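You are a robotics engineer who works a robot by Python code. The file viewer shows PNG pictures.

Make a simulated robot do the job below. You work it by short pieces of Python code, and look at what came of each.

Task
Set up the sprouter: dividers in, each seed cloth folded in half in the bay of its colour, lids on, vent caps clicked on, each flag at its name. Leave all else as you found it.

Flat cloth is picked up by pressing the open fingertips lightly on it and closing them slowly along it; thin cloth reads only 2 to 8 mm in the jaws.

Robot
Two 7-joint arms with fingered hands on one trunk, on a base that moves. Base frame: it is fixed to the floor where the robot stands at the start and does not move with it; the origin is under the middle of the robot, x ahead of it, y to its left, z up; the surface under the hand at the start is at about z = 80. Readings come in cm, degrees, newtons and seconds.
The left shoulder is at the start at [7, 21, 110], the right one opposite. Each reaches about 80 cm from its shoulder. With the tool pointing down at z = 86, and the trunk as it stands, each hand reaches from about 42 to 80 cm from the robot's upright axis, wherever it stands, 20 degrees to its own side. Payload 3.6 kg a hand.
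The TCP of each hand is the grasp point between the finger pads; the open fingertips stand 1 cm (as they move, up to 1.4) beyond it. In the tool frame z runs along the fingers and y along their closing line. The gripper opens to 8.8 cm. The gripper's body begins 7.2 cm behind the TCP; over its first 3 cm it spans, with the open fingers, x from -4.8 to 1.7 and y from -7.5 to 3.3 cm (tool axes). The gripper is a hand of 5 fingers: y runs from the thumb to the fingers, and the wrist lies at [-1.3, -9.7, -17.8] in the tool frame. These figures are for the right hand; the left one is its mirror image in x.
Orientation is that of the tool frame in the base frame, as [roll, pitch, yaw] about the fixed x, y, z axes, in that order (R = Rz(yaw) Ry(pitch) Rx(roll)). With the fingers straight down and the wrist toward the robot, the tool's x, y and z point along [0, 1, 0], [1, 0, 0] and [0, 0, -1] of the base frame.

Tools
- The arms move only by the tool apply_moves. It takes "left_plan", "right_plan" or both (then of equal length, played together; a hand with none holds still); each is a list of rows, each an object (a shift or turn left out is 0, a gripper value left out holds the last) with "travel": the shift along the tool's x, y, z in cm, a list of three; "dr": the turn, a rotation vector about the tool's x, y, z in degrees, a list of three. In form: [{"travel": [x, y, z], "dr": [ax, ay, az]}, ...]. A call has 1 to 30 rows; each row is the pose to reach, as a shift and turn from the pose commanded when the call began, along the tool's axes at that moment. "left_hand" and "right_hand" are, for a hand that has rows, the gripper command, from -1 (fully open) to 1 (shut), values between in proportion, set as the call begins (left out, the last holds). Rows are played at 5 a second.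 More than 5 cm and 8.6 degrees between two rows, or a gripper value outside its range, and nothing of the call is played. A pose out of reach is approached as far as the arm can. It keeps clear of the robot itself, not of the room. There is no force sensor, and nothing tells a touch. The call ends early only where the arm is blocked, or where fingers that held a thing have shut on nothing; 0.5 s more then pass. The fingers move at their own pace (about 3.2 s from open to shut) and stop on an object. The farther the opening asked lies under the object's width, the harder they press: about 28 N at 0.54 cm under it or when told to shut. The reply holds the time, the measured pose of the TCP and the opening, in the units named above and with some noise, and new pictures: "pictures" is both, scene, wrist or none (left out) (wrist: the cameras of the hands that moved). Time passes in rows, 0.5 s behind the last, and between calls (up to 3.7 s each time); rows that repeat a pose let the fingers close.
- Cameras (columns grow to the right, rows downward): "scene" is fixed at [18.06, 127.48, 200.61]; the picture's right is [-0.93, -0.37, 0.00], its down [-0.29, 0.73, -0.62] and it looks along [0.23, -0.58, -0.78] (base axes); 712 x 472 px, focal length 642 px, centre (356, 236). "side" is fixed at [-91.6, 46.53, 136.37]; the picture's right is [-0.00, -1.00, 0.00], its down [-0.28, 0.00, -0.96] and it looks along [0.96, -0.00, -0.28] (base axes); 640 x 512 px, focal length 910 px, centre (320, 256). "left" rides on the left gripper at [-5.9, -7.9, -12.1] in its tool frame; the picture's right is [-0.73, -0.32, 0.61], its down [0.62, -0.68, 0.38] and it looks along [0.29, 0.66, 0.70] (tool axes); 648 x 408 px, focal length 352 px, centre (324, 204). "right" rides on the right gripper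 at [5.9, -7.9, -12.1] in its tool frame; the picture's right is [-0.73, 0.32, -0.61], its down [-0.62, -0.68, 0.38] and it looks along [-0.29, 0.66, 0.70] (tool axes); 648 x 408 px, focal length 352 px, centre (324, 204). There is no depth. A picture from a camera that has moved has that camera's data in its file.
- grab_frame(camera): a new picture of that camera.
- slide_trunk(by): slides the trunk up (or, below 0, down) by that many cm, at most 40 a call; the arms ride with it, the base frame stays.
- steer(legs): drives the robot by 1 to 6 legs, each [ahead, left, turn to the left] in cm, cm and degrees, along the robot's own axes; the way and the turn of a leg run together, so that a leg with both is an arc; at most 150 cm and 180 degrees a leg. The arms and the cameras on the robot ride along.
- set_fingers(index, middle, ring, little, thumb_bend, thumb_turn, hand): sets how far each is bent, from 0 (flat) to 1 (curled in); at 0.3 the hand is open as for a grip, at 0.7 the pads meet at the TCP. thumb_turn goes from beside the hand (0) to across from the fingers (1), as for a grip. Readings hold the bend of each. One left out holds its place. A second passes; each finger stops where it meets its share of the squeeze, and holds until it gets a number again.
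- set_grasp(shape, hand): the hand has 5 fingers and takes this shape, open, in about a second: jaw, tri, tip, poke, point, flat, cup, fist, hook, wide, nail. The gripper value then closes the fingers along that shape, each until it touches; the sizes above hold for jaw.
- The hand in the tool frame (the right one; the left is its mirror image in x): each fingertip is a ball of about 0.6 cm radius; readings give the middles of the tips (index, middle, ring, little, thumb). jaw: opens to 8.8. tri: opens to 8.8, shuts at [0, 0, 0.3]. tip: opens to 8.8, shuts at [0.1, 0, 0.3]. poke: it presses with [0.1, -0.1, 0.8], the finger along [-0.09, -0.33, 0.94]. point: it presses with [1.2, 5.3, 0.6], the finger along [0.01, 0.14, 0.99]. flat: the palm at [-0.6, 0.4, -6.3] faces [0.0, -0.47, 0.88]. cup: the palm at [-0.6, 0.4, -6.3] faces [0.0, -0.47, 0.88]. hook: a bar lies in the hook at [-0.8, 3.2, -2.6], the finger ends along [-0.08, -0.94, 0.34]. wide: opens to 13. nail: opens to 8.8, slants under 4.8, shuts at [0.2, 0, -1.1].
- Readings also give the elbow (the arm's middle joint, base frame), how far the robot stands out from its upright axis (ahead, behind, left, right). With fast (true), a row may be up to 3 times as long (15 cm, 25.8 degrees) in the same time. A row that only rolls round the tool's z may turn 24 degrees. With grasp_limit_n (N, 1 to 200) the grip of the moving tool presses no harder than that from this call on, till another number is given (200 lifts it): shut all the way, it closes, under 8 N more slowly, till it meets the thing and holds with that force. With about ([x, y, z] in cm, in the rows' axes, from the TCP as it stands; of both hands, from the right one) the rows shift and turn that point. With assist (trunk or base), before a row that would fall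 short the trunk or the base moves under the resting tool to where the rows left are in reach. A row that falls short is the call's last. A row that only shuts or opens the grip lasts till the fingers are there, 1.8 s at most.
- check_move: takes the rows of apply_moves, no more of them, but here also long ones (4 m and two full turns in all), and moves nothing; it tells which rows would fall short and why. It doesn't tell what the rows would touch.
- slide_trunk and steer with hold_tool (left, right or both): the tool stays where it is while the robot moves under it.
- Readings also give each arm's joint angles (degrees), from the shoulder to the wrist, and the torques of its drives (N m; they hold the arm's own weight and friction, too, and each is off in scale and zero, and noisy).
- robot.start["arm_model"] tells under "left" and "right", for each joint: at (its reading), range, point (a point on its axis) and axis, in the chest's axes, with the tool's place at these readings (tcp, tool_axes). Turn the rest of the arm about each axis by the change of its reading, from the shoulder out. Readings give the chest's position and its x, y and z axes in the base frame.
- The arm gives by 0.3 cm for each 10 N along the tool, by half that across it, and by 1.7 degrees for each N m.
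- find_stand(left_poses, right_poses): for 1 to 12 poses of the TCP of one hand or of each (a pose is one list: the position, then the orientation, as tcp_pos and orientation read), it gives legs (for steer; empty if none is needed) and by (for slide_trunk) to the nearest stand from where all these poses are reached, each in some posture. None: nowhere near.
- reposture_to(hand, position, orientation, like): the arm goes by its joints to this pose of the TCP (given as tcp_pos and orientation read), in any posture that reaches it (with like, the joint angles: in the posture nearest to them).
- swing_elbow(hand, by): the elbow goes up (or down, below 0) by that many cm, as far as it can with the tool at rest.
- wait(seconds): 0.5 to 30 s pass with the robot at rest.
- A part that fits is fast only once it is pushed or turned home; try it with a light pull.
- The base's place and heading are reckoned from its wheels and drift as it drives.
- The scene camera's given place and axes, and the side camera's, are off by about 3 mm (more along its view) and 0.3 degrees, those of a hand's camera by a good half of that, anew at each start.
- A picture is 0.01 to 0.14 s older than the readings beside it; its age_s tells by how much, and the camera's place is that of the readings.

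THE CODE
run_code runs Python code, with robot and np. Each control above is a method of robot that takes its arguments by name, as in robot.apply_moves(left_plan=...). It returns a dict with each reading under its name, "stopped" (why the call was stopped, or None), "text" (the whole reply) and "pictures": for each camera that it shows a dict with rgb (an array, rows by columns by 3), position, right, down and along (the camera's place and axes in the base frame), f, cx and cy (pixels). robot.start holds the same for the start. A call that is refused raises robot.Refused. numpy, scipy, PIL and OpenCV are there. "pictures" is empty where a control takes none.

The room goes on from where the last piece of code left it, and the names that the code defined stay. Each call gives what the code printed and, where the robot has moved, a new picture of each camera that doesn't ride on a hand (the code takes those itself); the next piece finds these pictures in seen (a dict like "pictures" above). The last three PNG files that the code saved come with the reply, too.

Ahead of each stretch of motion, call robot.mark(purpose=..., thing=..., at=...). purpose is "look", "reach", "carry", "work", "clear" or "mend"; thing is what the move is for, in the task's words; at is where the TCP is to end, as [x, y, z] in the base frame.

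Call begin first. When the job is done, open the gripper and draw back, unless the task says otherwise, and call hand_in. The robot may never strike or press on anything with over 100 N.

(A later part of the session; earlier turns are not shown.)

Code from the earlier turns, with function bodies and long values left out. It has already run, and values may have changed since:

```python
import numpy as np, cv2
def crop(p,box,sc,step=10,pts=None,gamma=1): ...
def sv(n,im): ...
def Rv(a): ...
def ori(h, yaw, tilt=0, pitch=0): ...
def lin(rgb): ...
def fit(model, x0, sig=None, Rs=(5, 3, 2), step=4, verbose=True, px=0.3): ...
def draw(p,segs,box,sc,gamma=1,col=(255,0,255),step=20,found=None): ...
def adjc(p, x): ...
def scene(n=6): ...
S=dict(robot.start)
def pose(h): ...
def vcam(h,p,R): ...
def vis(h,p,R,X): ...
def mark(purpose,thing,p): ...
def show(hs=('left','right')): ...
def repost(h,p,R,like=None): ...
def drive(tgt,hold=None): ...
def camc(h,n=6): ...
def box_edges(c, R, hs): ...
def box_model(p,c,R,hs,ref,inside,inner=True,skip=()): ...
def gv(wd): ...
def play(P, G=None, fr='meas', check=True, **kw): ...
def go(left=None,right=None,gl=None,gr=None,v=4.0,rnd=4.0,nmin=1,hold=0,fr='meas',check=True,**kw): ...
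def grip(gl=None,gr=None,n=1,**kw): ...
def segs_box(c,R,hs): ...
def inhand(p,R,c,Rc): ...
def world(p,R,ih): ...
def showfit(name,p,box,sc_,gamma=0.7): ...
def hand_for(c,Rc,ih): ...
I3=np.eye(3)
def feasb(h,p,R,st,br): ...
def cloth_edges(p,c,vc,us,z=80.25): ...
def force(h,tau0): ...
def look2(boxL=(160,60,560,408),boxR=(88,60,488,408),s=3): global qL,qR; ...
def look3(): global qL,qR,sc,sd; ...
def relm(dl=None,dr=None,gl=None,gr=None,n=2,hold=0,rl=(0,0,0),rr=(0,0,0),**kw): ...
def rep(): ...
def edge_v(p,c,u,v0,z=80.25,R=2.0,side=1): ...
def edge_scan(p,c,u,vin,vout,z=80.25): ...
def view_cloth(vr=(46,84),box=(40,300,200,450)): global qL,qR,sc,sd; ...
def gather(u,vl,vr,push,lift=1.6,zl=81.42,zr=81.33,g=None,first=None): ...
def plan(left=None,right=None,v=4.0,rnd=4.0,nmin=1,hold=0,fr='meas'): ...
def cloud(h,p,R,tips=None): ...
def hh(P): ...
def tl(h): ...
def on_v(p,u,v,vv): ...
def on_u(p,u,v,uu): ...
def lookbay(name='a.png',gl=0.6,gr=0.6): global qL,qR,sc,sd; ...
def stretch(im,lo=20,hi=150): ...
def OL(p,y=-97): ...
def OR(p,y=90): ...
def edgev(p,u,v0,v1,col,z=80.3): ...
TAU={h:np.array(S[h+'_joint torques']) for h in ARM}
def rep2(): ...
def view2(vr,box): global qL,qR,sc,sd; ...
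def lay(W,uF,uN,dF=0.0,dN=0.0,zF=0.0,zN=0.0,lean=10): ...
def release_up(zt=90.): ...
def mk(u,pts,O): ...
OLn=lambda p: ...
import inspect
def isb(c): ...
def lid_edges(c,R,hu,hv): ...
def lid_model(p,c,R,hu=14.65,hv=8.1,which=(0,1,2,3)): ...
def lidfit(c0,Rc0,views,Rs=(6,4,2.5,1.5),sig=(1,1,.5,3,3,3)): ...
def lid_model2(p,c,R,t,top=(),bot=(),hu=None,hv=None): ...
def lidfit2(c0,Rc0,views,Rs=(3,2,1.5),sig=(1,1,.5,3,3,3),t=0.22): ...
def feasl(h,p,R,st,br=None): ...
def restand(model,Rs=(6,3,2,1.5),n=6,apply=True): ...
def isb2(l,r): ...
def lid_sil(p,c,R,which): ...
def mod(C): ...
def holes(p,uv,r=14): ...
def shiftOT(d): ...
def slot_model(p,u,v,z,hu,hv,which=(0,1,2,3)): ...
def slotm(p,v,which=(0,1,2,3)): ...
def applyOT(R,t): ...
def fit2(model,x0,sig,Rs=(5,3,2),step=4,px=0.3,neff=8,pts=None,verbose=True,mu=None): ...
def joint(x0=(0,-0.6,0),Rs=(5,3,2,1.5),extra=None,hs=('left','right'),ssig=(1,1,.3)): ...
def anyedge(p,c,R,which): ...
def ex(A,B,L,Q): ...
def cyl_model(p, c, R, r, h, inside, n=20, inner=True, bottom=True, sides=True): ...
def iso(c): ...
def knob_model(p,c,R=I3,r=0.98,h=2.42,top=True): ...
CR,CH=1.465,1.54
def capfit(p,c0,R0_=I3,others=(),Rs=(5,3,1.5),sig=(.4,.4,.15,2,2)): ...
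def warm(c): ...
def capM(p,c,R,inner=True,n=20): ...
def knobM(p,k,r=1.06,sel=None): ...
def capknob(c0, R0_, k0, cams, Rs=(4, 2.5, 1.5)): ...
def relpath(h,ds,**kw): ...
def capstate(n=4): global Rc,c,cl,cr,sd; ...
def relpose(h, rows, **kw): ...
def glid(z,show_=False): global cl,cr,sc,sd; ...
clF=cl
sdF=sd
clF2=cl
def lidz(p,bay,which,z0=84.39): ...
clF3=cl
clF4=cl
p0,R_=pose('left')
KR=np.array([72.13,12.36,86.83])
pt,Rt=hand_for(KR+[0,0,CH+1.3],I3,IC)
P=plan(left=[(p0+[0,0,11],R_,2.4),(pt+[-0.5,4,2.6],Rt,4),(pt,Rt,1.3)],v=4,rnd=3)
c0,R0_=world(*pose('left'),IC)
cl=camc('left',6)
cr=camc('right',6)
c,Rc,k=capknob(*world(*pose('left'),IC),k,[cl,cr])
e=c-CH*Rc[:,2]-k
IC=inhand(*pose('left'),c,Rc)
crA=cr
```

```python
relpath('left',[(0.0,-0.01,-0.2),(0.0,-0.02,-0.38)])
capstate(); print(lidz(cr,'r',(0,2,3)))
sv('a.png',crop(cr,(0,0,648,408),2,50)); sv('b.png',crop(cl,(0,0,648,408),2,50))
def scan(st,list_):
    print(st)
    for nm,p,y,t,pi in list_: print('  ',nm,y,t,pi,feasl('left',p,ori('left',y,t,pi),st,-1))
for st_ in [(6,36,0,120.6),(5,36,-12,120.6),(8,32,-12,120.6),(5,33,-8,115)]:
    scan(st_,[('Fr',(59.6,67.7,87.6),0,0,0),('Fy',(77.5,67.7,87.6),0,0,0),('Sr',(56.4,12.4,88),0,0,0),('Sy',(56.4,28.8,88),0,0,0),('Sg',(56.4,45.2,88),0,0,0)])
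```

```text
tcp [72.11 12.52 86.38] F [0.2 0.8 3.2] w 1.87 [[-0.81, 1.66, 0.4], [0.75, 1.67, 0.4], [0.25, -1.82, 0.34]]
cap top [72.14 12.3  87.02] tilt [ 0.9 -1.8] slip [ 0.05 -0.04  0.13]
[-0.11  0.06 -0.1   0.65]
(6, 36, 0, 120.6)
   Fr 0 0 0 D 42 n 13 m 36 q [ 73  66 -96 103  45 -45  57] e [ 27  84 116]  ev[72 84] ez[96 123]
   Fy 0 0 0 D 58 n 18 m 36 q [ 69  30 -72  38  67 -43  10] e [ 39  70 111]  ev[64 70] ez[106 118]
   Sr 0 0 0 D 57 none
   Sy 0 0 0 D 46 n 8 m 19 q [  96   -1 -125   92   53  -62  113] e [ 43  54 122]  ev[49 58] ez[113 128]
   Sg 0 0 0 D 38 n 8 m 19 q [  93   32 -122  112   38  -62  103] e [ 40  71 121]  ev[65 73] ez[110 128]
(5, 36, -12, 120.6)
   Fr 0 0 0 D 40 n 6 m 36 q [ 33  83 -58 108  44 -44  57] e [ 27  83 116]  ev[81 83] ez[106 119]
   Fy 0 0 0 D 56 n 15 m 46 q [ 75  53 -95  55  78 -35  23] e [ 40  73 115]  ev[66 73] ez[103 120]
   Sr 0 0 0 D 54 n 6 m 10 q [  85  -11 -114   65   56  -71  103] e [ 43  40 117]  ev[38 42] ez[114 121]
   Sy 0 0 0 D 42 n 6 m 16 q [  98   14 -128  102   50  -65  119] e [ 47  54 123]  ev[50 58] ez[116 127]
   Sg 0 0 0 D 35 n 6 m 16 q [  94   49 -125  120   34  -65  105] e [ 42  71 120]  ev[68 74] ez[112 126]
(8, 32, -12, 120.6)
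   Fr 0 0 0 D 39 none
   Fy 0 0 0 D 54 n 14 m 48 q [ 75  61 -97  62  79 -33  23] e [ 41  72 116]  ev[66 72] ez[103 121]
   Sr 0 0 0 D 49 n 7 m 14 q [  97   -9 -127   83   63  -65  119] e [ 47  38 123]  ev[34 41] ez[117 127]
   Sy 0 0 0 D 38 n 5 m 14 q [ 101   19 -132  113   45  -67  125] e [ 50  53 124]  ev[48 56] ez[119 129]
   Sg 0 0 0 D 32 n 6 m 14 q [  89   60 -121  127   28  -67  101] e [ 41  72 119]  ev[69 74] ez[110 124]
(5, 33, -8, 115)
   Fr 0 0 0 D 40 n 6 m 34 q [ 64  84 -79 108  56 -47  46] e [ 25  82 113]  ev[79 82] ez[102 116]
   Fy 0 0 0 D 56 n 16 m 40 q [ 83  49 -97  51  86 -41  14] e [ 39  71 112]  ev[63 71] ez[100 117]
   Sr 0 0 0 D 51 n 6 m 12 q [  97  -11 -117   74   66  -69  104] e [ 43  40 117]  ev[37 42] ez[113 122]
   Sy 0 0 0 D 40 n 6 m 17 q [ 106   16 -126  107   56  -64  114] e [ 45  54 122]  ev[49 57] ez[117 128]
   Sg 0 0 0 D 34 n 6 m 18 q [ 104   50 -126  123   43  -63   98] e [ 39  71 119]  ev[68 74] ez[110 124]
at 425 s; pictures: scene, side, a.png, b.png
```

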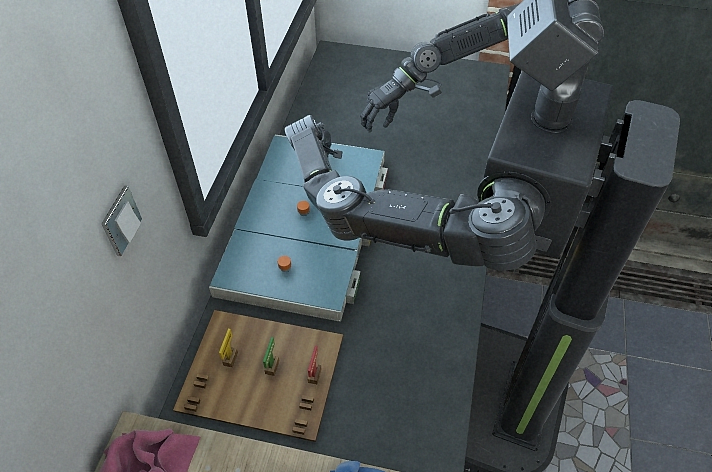

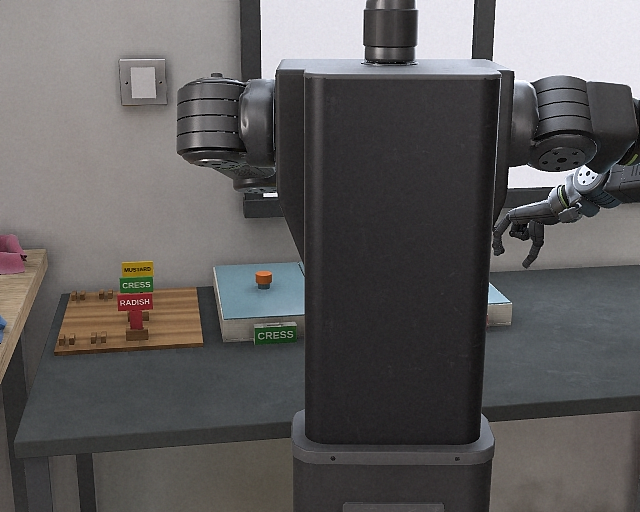

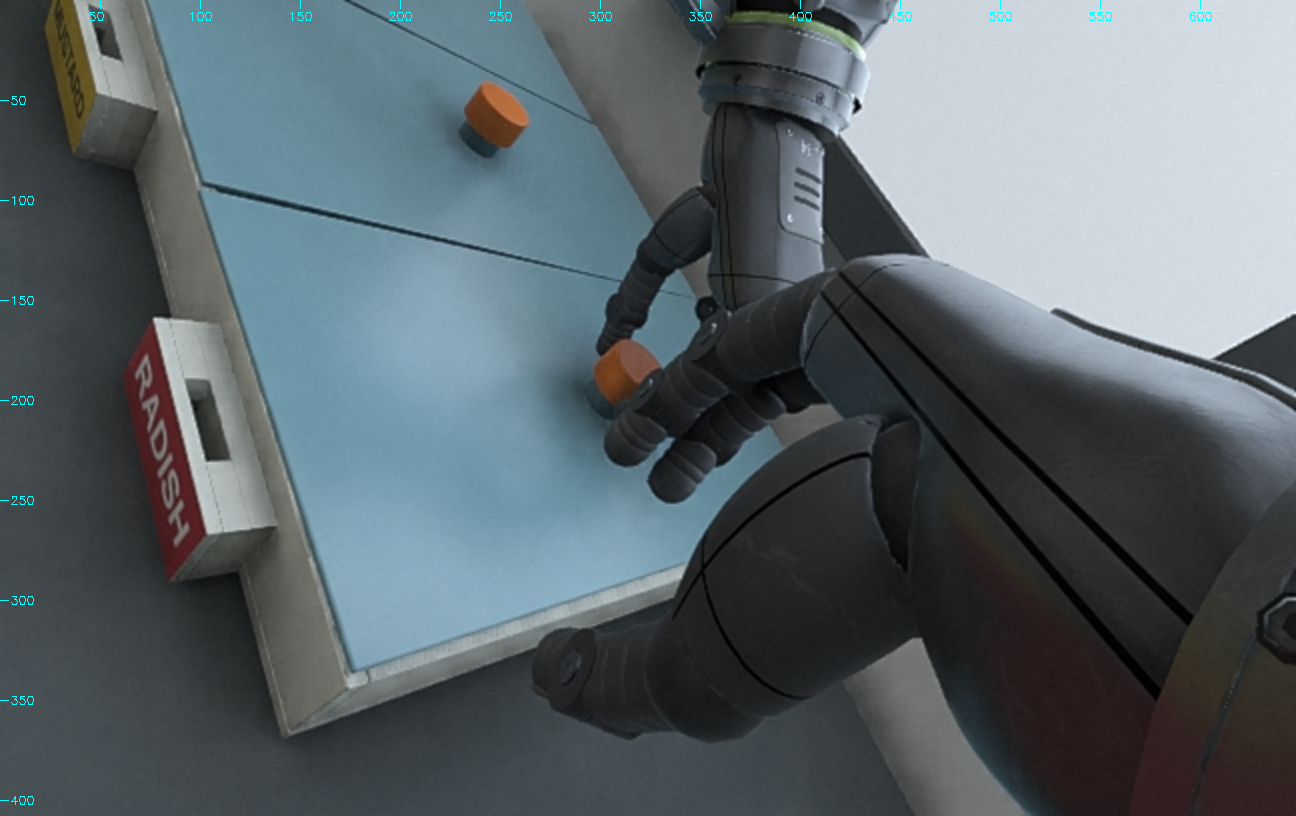

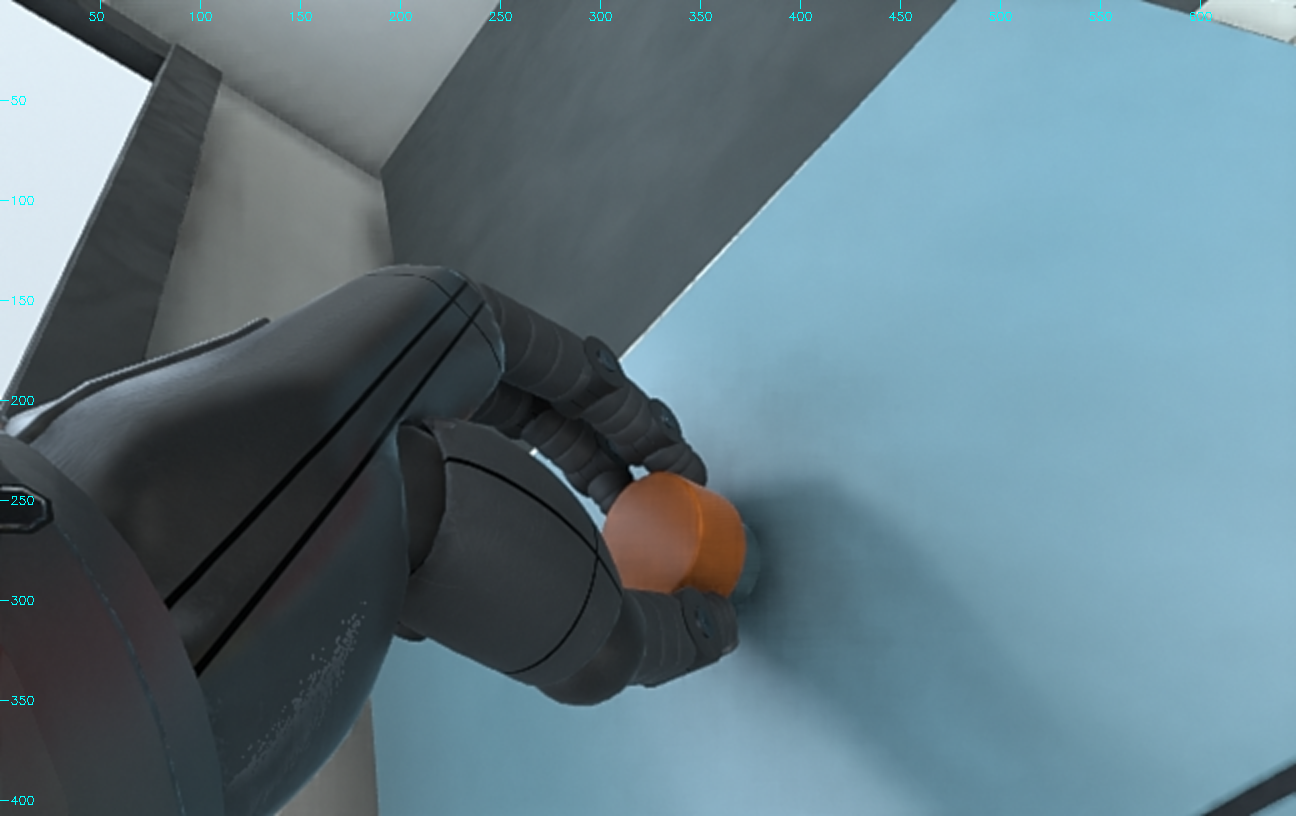

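```python
FL=dict(hw=2.76,ph=2.8,ht=0.25,sw=0.95,L=7.8)
def flag_boxes(c,R,d=None):
    d=d or FL; c=np.array(c,float)
    return [(c+R@[0,0,-d['ph']/2],R,np.array([d['ht'],d['hw'],d['ph']/2])),(c+R@[0,0,-(d['ph']+d['L'])/2],R,np.array([d['ht'],d['sw'],(d['L']-d['ph'])/2]))]
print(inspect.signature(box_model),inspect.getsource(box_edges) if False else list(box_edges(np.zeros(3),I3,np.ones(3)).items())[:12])
E=lambda c: sum([segs_box(*b) for b in flag_boxes(c,I3)],[])
sv('a.png',draw(clF2,E((77.5,67.7,88.6)),(300,130,540,408),4)); sv('b.png',draw(clF4,E((59.6,67.75,88.6)),(220,40,440,240),5)); sv('c.png',draw(clF,E((77.5,67.7,88.6)),(380,200,560,408),5))
print([np.round(lin(clF2['rgb'])[v,u],2) for u,v in ((350,250),(400,250),(440,310),(480,320),(560,250))],[np.round(lin(clF4['rgb'])[v,u],2) for u,v in ((260,105),(300,125),(310,165),(345,165),(380,170),(380,100))])
```

```text
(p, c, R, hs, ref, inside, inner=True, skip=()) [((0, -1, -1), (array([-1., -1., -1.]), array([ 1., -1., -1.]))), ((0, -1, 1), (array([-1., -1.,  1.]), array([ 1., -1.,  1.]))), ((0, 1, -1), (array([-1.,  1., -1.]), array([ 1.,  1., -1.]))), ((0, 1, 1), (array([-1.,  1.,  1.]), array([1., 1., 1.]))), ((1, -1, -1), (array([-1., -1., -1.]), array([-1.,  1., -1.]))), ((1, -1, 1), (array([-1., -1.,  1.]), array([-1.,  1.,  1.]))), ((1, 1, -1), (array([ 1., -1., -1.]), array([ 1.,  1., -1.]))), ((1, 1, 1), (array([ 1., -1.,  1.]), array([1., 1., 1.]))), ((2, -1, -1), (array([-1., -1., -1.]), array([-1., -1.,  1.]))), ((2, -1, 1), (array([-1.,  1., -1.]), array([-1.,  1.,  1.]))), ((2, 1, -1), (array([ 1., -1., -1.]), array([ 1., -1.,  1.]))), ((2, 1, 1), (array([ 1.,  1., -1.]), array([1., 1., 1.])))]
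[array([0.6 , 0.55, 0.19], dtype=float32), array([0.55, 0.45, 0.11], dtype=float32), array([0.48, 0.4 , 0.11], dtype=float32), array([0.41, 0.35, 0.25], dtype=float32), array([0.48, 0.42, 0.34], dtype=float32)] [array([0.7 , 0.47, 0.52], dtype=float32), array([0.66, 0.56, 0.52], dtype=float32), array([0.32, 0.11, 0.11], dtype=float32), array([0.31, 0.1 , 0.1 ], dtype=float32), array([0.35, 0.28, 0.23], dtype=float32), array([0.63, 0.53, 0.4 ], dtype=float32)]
at 425 s; pictures: a.png, b.png, c.png
```

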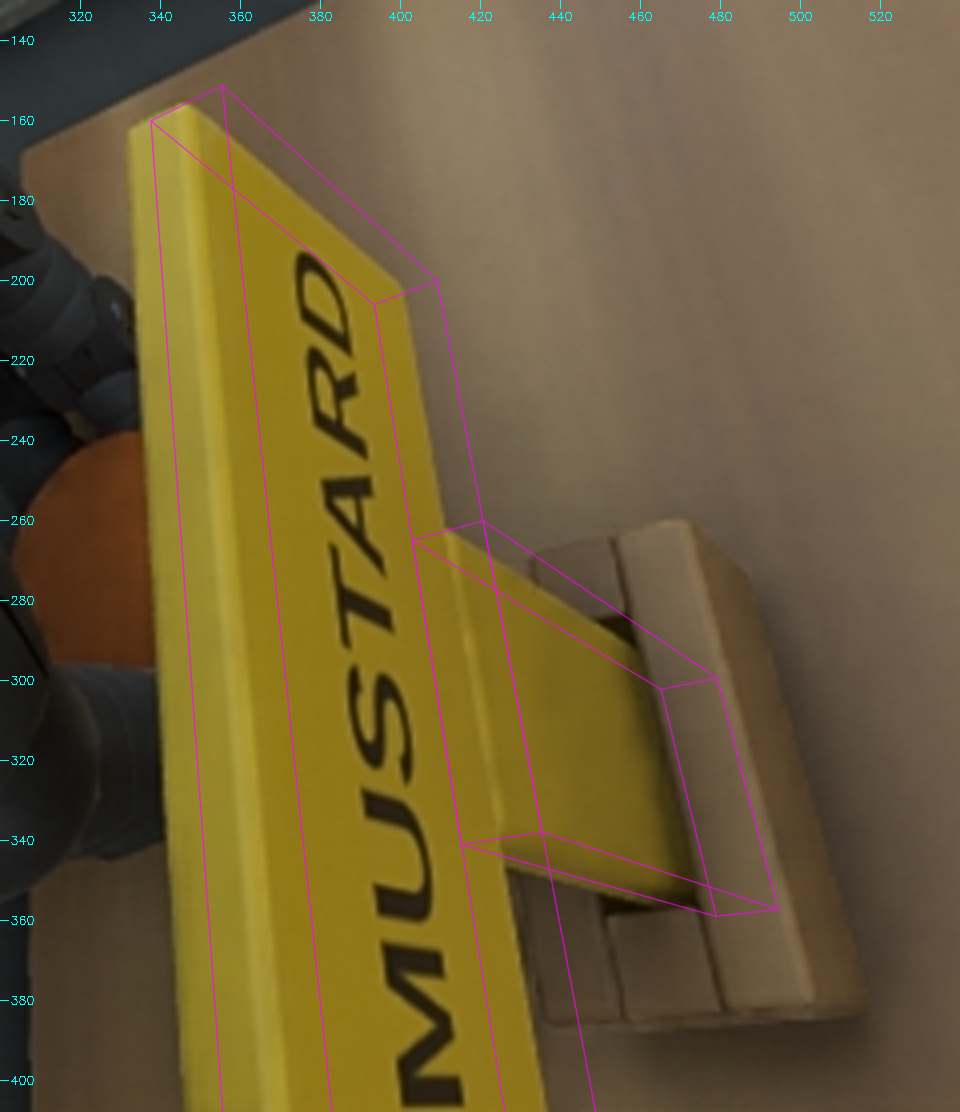

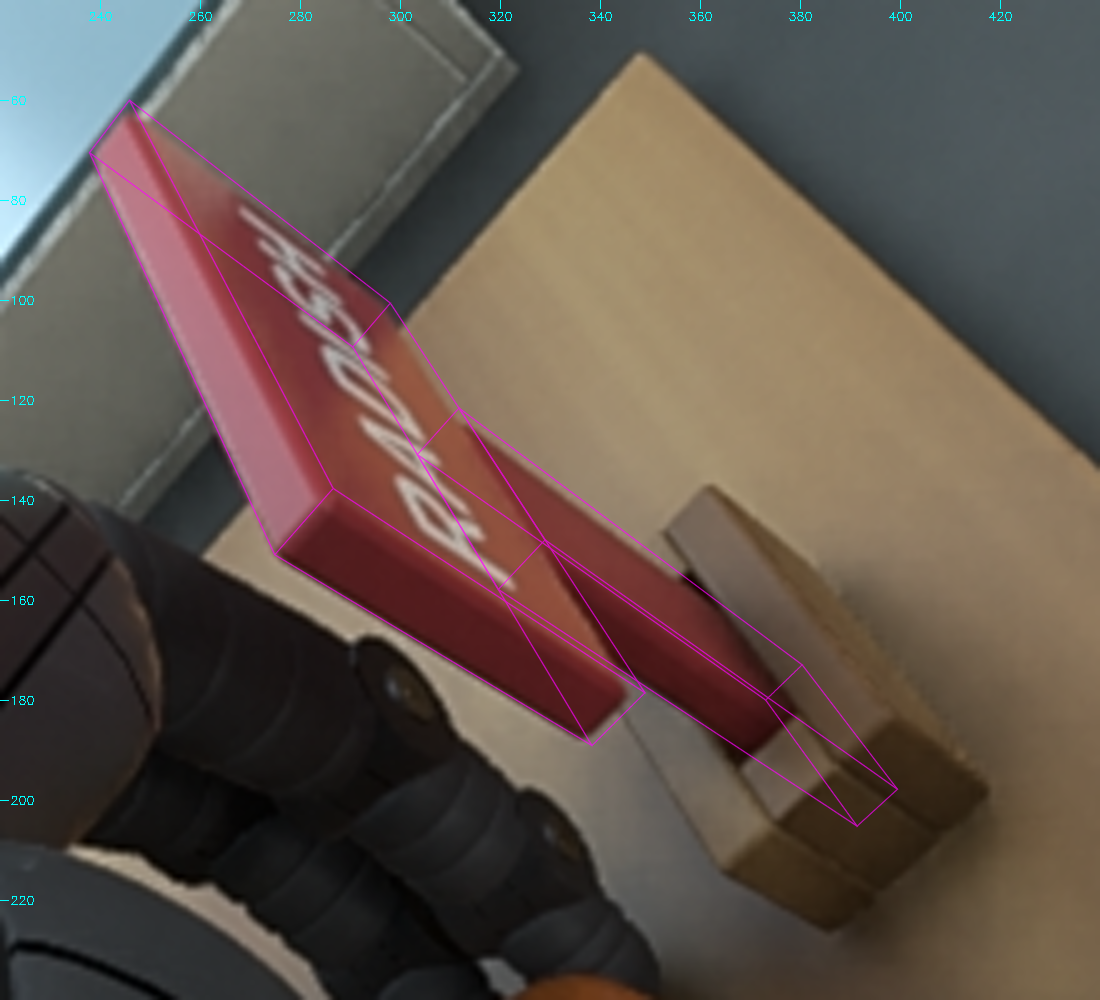

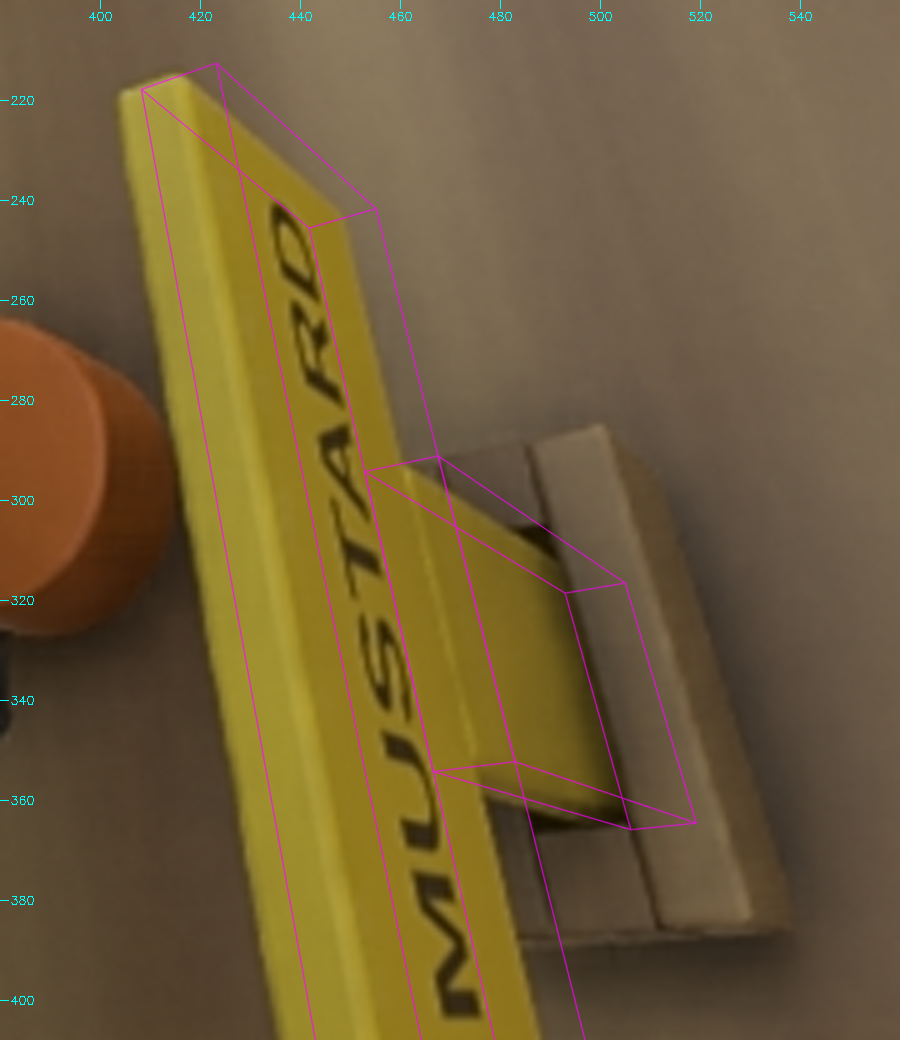

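```python
ISF={'r':lambda c:c[0]>1.33*c[1] and c[2]>0.78*c[1] or c[0]>1.9*c[1],'y':lambda c:c[1]>1.9*c[2] and c[1]>0.7*c[0],'g':lambda c:c[1]>1.2*c[0] and c[1]>1.12*c[2]}
def flag_model(p,c,R,col,ref,d=None,Lvis=None,stem_end=False,plate=True):
    d=dict(d or FL); f=ISF[col]
    if Lvis: d['L']=Lvis
    B=flag_boxes(c,R,d); B0=flag_boxes(*ref,d); M=[]
    if plate: M+=box_model(p,*B[0],B0[0][:2],f,inner=False)
    sk=[k for k in box_edges(np.zeros(3),I3,np.ones(3)) if k[0]!=2 and (k[2]==1 or not stem_end)]
    M+=box_model(p,*B[1],B0[1][:2],f,inner=False,skip=sk)
    return M
y0=(np.array([77.68,67.65,88.6]),I3); r0=(np.array([59.6,67.72,88.6]),I3)
def m(x):
    d=dict(hw=x[0],ph=x[1],ht=x[2],sw=x[3],L=6.2); Y=(y0[0]+x[4:7],Rv(x[7:10])); Rr=(r0[0]+x[10:13],Rv(x[13:16]))
    return flag_model(clF,*Y,'y',y0,d)+flag_model(adjc(clF2,x[16:22]),*Y,'y',y0,d)+flag_model(clF3,*Rr,'r',r0,d)+flag_model(adjc(clF4,x[22:28]),*Rr,'r',r0,d)+flag_model(sdF,Rr[0]+x[28:31],Rr[1],'r',r0,d)
x=fit2(m,np.r_[2.76,2.75,.22,.95,np.zeros(27)],sig=[.2,.2,.1,.2]+[.3,.3,.2,1,1,1]*2+([.04]*3+[.1]*3)*2+[.15]*3,Rs=(6,4,2.5,1.5),verbose=False)
print(np.round(x[:16],2),np.round(fit.sd[:16],2))
ms=[q[0] for q in fit.last[0]]
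showfit('a.png',[q for q in ms if q['rgb'] is clF2['rgb']][0],(300,130,540,408),4); showfit('b.png',[q for q in ms if q['rgb'] is clF4['rgb']][0],(220,40,440,240),5); showfit('c.png',sdF,(105,255,170,345),10)
```

```text
[ 2.78  2.76  0.23  0.95  0.04  0.03 -0.03  0.12 -0.04  0.02  0.06 -0.11 -0.1   0.23  0.03 -0.17] [0.01 0.02 0.   0.01 0.02 0.02 0.04 0.23 0.17 0.1  0.01 0.05 0.04 0.2  0.08 0.1 ]
at 425 s; pictures: a.png, b.png, c.png
```

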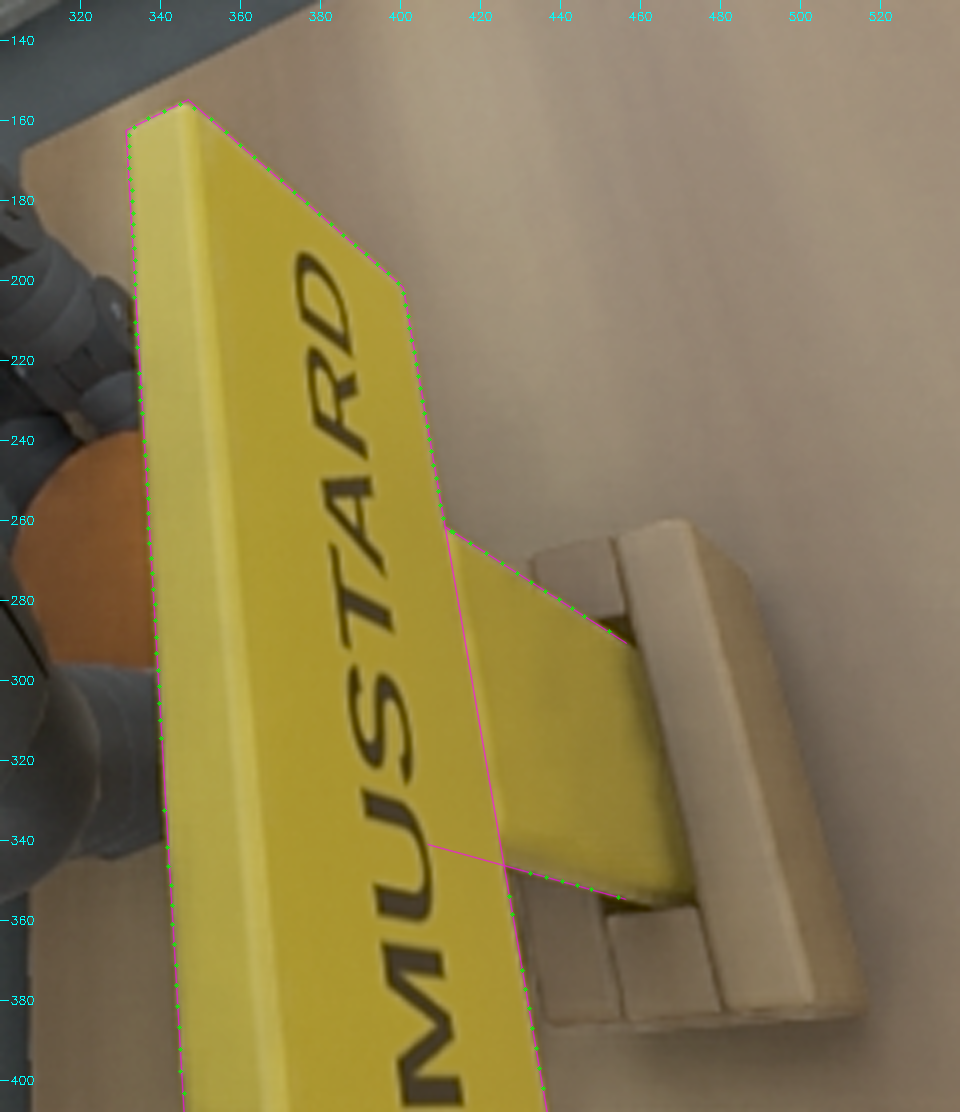

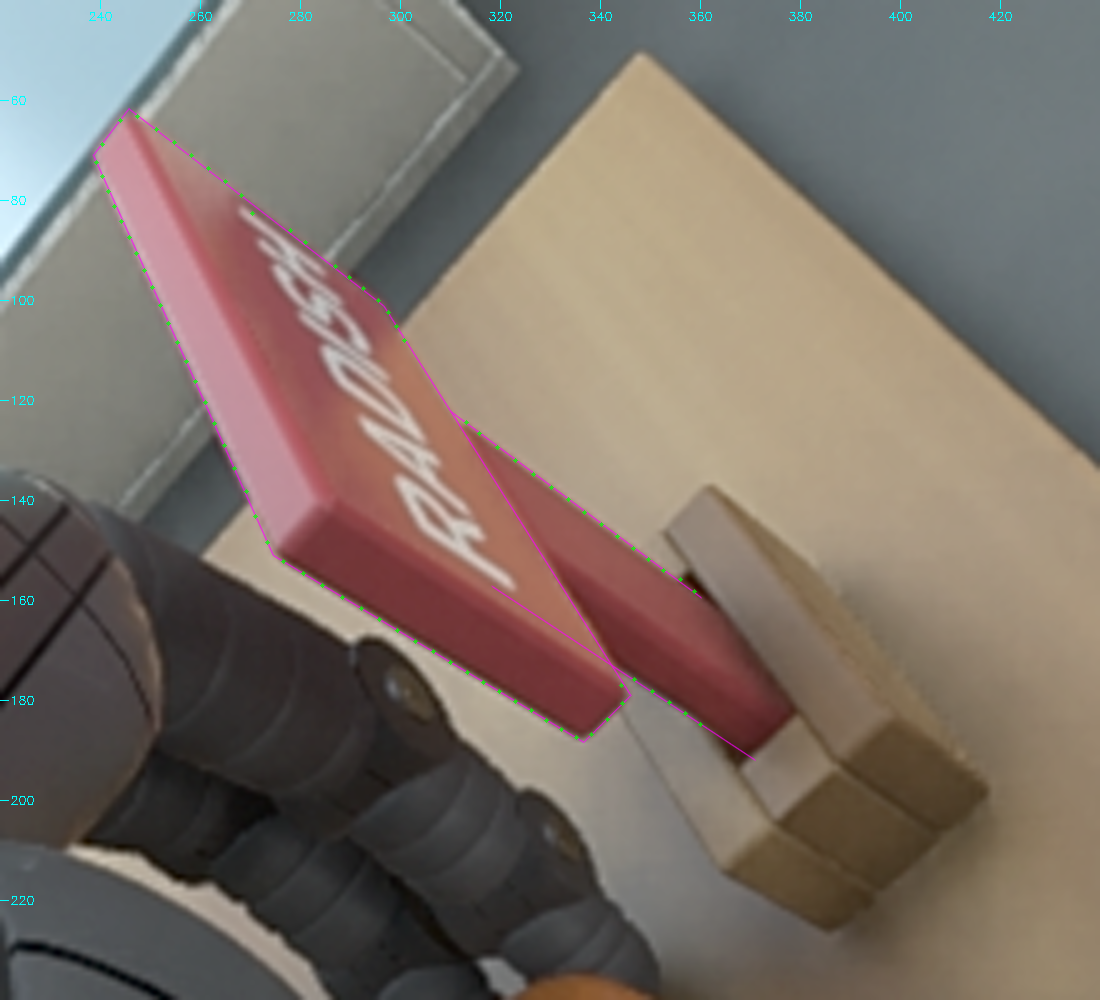

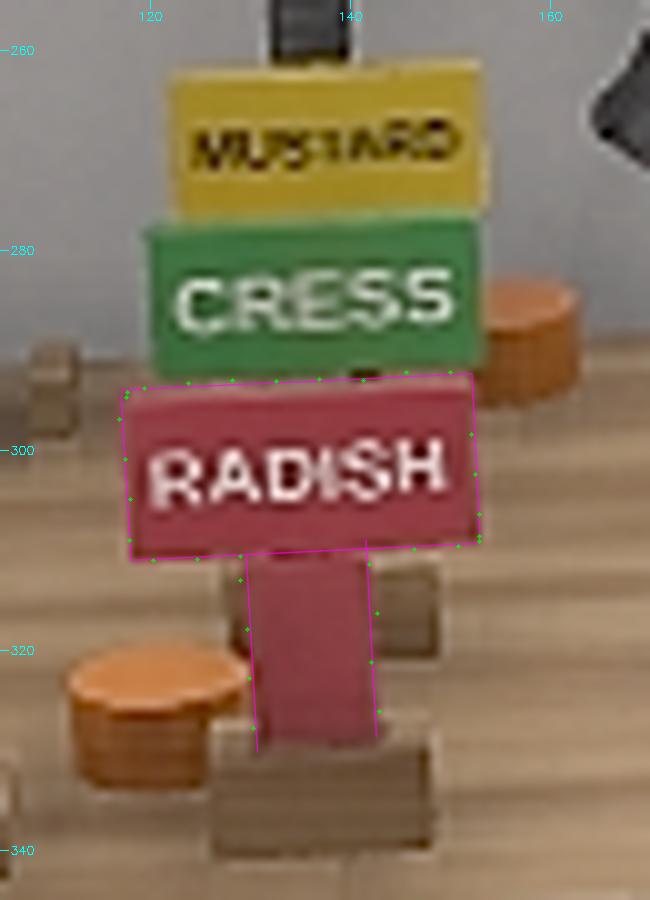

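```python
FL=dict(hw=2.78,ph=2.76,ht=0.235,sw=0.96,L=7.72)
FLG={'r':np.array([59.66,67.65,88.55]),'g':np.array([68.69,67.66,88.55]),'y':np.array([77.72,67.68,88.55])}
def scan(st,list_):
    print(st)
    for nm,p,y,t,pi in list_: print('  ',nm,y,t,pi,feasl('left',p,ori('left',y,t,pi),st,-1))
for st_ in [(6,34,-10,120.6),(8,36,-10,120.6),(7,35,-10,116)]:
    t=-20
    scan(st_,[('Fr',(59.6,67.7,87.8),0,0,0),('Fr',(59.6,67.7,87.8),0,t,0),('Frhi',(59.6,67.7,95),0,t,0),('Fy',(77.7,67.7,87.8),0,0,0),('Fy',(77.7,67.7,87.8),0,-10,0),('Sr',(56.4,12.4,88),0,t,0),('Srhi',(56.4,12.4,94),0,t,0),('Sy',(56.4,28.8,88),0,-10,0),('Syhi',(56.4,28.8,96),0,-10,0),('Sg',(56.4,45.2,88),0,-10,0),('Sghi',(56.4,45.2,96),0,-10,0)])
```

```text
(6, 34, -10, 120.6)
   Fr 0 0 0 D 40 n 6 m 36 q [ 34  83 -58 108  46 -42  53] e [ 26  82 116]  ev[80 82] ez[106 119]
   Fr 0 -20 0 D 43 n 5 m 45 q [-11  76  -7  99  77 -34  25] e [ 23  82 112]  ev[82 83] ez[110 120]
   Frhi 0 -20 0 D 41 none
   Fy 0 0 0 D 56 n 15 m 46 q [ 75  52 -95  53  81 -35  19] e [ 40  72 115]  ev[65 72] ez[104 120]
   Fy 0 -10 0 D 57 n 15 m 45 q [ 71  52 -88  47  98 -35   3] e [ 40  72 114]  ev[66 72] ez[105 119]
   Sr 0 -20 0 D 48 n 20 m 23 q [  89    0 -120   84   43  -56  129] e [ 46  45 119]  ev[40 49] ez[95 125]
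   Srhi 0 -20 0 D 47 n 11 m 23 q [  97    1 -117   90   50  -58  126] e [ 46  46 123]  ev[39 49] ez[111 132]
   Sy 0 -10 0 D 40 n 8 m 20 q [  95   22 -125  109   39  -61  124] e [ 47  58 121]  ev[52 62] ez[111 128]
   Syhi 0 -10 0 D 37 n 7 m 19 q [ 107   24 -123  115   51  -62  120] e [ 46  59 128]  ev[53 62] ez[119 135]
   Sg 0 -10 0 D 34 n 10 m 22 q [  77   60 -105  122   29  -58   97] e [ 37  75 116]  ev[71 76] ez[99 124]
   Sghi 0 -10 0 D 32 n 7 m 16 q [  92   63 -108  128   43  -63   93] e [ 37  76 120]  ev[73 77] ez[111 129]
(8, 36, -10, 120.6)
   Fr 0 0 0 D 38 n 5 m 30 q [ -1  78 -20 114  41 -50  52] e [ 26  84 113]  ev[83 84] ez[108 119]
   Fr 0 -20 0 D 41 n 2 m 38 q [-20  80  -3 106  70 -29  37] e [ 24  85 115]  ev[85 85] ez[115 117]
   Frhi 0 -20 0 D 38 none
   Fy 0 0 0 D 54 n 15 m 43 q [ 74  56 -93  65  70 -38  31] e [ 41  75 115]  ev[67 75] ez[101 121]
   Fy 0 -10 0 D 55 n 15 m 49 q [ 74  57 -95  60  91 -32  18] e [ 41  76 115]  ev[68 76] ez[102 121]
   Sr 0 -20 0 D 48 n 16 m 19 q [  87   -4 -118   84   43  -59  129] e [ 47  46 118]  ev[39 49] ez[96 126]
   Srhi 0 -20 0 D 47 n 10 m 20 q [  96   -2 -115   89   50  -61  127] e [ 48  46 122]  ev[40 49] ez[113 131]
   Sy 0 -10 0 D 39 n 7 m 18 q [  98   16 -129  110   40  -61  132] e [ 49  56 123]  ev[52 61] ez[113 127]
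   Syhi 0 -10 0 D 37 n 7 m 20 q [ 111   18 -127  116   52  -61  127] e [ 48  57 130]  ev[51 61] ez[121 136]
   Sg 0 -10 0 D 33 n 9 m 19 q [  86   56 -117  125   27  -60  107] e [ 41  75 118]  ev[73 77] ez[101 123]
   Sghi 0 -10 0 D 30 n 6 m 12 q [  89   61 -105  132   41  -68   97] e [ 40  77 120]  ev[74 78] ez[113 129]
(7, 35, -10, 116)
   Fr 0 0 0 D 37 n 3 m 29 q [ 19  87 -37 115  50 -48  52] e [ 26  84 114]  ev[83 84] ez[108 114]
   Fr 0 -20 0 D 40 none
   Frhi 0 -20 0 D 39 none
   Fy 0 0 0 D 54 n 15 m 40 q [ 81  57 -96  64  76 -41  26] e [ 40  75 113]  ev[66 75] ez[99 119]
   Fy 0 -10 0 D 55 n 15 m 45 q [ 82  57 -99  60  95 -36  14] e [ 40  75 113]  ev[68 75] ez[100 118]
   Sr 0 -20 0 D 47 n 11 m 22 q [  94   -1 -117   88   48  -59  127] e [ 47  46 117]  ev[39 49] ez[105 126]
   Srhi 0 -20 0 D 46 n 11 m 21 q [ 107   -2 -119   92   60  -56  128] e [ 46  46 124]  ev[39 49] ez[112 131]
   Sy 0 -10 0 D 38 n 7 m 18 q [ 106   18 -129  113   47  -59  128] e [ 47  57 123]  ev[53 62] ez[112 127]
   Syhi 0 -10 0 D 36 n 7 m 20 q [ 119   20 -127  117   60  -58  122] e [ 45  58 129]  ev[52 62] ez[120 135]
   Sg 0 -10 0 D 32 n 7 m 16 q [  84   61 -106  128   35  -64   97] e [ 39  76 113]  ev[73 77] ez[104 122]
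   Sghi 0 -10 0 D 30 n 5 m 12 q [ 100   63 -107  132   51  -68   92] e [ 38  77 118]  ev[74 77] ez[115 128]
at 425 s; pictures: none, as the robot has not moved
```

```python
STF=(6,36.5,-6,120.6); t=-12
scan(STF,[(n,p,0,t,0) for n,p in [('Fr',(59.6,67.7,87.8)),('Frhi',(59.6,67.7,94)),('Fy',(77.7,67.7,87.8)),('Fyhi',(77.7,67.7,97)),('Sr',(56.4,12.4,88)),('Srhi',(56.4,12.4,94)),('Sy',(56.4,28.8,88)),('Sg',(56.4,45.2,88)),('Sghi',(56.4,45.2,96))]])
SK=[np.array([56.4,v,z]) for v in (12.43,28.82,45.21) for z in (83.3,88)]
for p,y,pi in [((60,0,90),75,15),((60,-1,90),70,20),((58,-1,89),65,20),((57,0,89),60,25),((56,0,88),55,25),((56,-1,88),65,25)]:
    R_=ori('right',y,0,pi); print(p,y,pi,vis('right',p,R_,SK),np.round(vcam('right',p,R_)['position']),feasl('right',p,R_,STF,-1)[:60])
RF=ori('left',0,t); print(vis('left',np.array([56.4,12.43,90.8]),RF,[np.array([56.4,12.43+dv,z]) for dv in (-1,1) for z in (83.3,83.8,88.8)]))
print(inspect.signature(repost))
```

```text
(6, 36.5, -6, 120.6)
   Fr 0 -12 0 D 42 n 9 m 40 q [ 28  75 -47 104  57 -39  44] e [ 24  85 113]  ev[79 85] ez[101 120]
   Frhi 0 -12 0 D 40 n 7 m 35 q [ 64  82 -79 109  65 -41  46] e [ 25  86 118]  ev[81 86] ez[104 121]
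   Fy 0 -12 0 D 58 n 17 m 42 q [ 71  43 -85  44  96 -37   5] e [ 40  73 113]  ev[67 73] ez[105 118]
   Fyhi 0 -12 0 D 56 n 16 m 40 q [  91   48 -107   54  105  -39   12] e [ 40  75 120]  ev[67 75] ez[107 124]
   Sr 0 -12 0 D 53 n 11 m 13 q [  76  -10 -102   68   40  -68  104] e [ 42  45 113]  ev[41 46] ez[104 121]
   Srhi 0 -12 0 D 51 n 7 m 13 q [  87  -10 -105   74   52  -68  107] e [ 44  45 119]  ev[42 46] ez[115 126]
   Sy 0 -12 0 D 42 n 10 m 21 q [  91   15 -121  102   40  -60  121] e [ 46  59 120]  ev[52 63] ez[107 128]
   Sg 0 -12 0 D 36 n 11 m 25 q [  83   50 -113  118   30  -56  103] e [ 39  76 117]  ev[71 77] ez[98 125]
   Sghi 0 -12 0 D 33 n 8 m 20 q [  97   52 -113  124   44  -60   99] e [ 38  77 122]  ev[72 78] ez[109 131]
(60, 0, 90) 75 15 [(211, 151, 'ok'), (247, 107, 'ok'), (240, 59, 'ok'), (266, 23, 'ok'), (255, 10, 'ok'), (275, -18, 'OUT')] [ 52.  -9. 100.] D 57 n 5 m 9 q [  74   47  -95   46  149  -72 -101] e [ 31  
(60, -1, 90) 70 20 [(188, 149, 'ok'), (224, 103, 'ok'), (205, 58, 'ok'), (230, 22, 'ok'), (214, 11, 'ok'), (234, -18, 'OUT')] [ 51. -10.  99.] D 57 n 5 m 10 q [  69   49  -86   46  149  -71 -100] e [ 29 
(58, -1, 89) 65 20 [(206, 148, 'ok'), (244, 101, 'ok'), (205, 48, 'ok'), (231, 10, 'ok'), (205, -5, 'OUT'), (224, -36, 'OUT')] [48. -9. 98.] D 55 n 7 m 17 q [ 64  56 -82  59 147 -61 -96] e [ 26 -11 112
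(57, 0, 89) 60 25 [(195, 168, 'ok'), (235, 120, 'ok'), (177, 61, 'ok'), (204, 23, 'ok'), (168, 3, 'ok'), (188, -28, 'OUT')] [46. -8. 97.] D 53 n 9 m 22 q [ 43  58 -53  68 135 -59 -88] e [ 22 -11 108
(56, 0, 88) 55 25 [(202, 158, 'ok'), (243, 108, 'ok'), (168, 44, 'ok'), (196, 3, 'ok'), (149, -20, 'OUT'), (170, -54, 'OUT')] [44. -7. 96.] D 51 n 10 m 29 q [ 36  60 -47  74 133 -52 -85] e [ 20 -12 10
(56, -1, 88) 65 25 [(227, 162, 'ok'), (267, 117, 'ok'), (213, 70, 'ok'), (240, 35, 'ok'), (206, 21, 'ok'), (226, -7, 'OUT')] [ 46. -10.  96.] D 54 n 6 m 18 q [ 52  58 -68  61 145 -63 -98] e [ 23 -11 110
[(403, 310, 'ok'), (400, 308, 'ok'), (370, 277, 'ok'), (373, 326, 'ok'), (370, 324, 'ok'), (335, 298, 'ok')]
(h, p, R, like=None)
at 425 s; pictures: none, as the robot has not moved
```

```python
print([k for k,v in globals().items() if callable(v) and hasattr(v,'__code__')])
mark('clear','vent cap',pose('left')[0]+[-2,5,10])
grip(gl=gv(4.1),n=2)
l0,Rl0=pose('left')
go(left=[(l0+[0,0,4],Rl0,1.8),(l0+[-3,8,11],Rl0,3)],v=3,rnd=2.5)
cr=camc('right',4); print(lidz(cr,'r',(0,2,3)))
sv('a.png',crop(cr,(0,0,648,408),2,50))
mark('reach','flag',FLG['r'])
drive((6,35.5,-7))
show(); sc=scene(6); cl=camc('left',6); cr=camc('right',6)
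sv('b.png',crop(cl,(0,0,648,408),2,50)); sv('c.png',crop(cr,(0,0,648,408),2,50))
```

```text
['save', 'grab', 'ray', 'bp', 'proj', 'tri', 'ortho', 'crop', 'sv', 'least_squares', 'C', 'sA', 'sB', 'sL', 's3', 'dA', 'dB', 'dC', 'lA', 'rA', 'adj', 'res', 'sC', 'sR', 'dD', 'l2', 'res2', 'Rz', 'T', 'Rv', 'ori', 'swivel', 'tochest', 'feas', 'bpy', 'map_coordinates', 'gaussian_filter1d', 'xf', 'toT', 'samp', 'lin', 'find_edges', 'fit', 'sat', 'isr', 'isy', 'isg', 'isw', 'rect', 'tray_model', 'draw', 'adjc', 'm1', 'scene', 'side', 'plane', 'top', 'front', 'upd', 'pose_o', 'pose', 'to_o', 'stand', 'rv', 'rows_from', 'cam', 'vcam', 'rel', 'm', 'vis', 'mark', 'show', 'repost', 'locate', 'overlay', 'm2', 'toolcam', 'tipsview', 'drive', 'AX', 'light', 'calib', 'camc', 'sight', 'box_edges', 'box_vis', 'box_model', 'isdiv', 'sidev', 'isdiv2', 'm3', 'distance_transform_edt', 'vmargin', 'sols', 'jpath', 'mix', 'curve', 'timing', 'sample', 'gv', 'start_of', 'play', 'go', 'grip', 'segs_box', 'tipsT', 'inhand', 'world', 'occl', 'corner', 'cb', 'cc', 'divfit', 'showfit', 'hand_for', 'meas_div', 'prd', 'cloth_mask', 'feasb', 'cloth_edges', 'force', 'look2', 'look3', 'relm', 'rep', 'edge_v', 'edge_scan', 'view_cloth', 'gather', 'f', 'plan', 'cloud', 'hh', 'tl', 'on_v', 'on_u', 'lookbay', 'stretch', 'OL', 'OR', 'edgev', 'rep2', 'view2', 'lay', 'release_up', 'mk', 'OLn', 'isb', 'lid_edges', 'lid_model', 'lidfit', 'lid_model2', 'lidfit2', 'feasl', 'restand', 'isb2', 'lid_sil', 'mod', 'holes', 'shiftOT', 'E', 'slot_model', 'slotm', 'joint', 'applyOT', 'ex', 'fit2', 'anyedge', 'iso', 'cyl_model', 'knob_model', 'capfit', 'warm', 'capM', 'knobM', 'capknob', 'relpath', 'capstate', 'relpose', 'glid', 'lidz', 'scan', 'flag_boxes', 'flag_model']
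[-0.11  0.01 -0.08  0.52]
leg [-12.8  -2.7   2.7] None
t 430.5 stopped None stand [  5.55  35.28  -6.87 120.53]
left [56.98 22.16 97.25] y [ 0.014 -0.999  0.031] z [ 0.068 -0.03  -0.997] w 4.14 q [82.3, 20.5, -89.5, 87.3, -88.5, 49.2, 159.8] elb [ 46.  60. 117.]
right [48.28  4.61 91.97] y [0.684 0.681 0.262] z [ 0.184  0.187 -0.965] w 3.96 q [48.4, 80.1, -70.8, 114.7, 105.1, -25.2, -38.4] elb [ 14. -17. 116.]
at 431 s; pictures: scene, side, a.png, b.png, c.png
```

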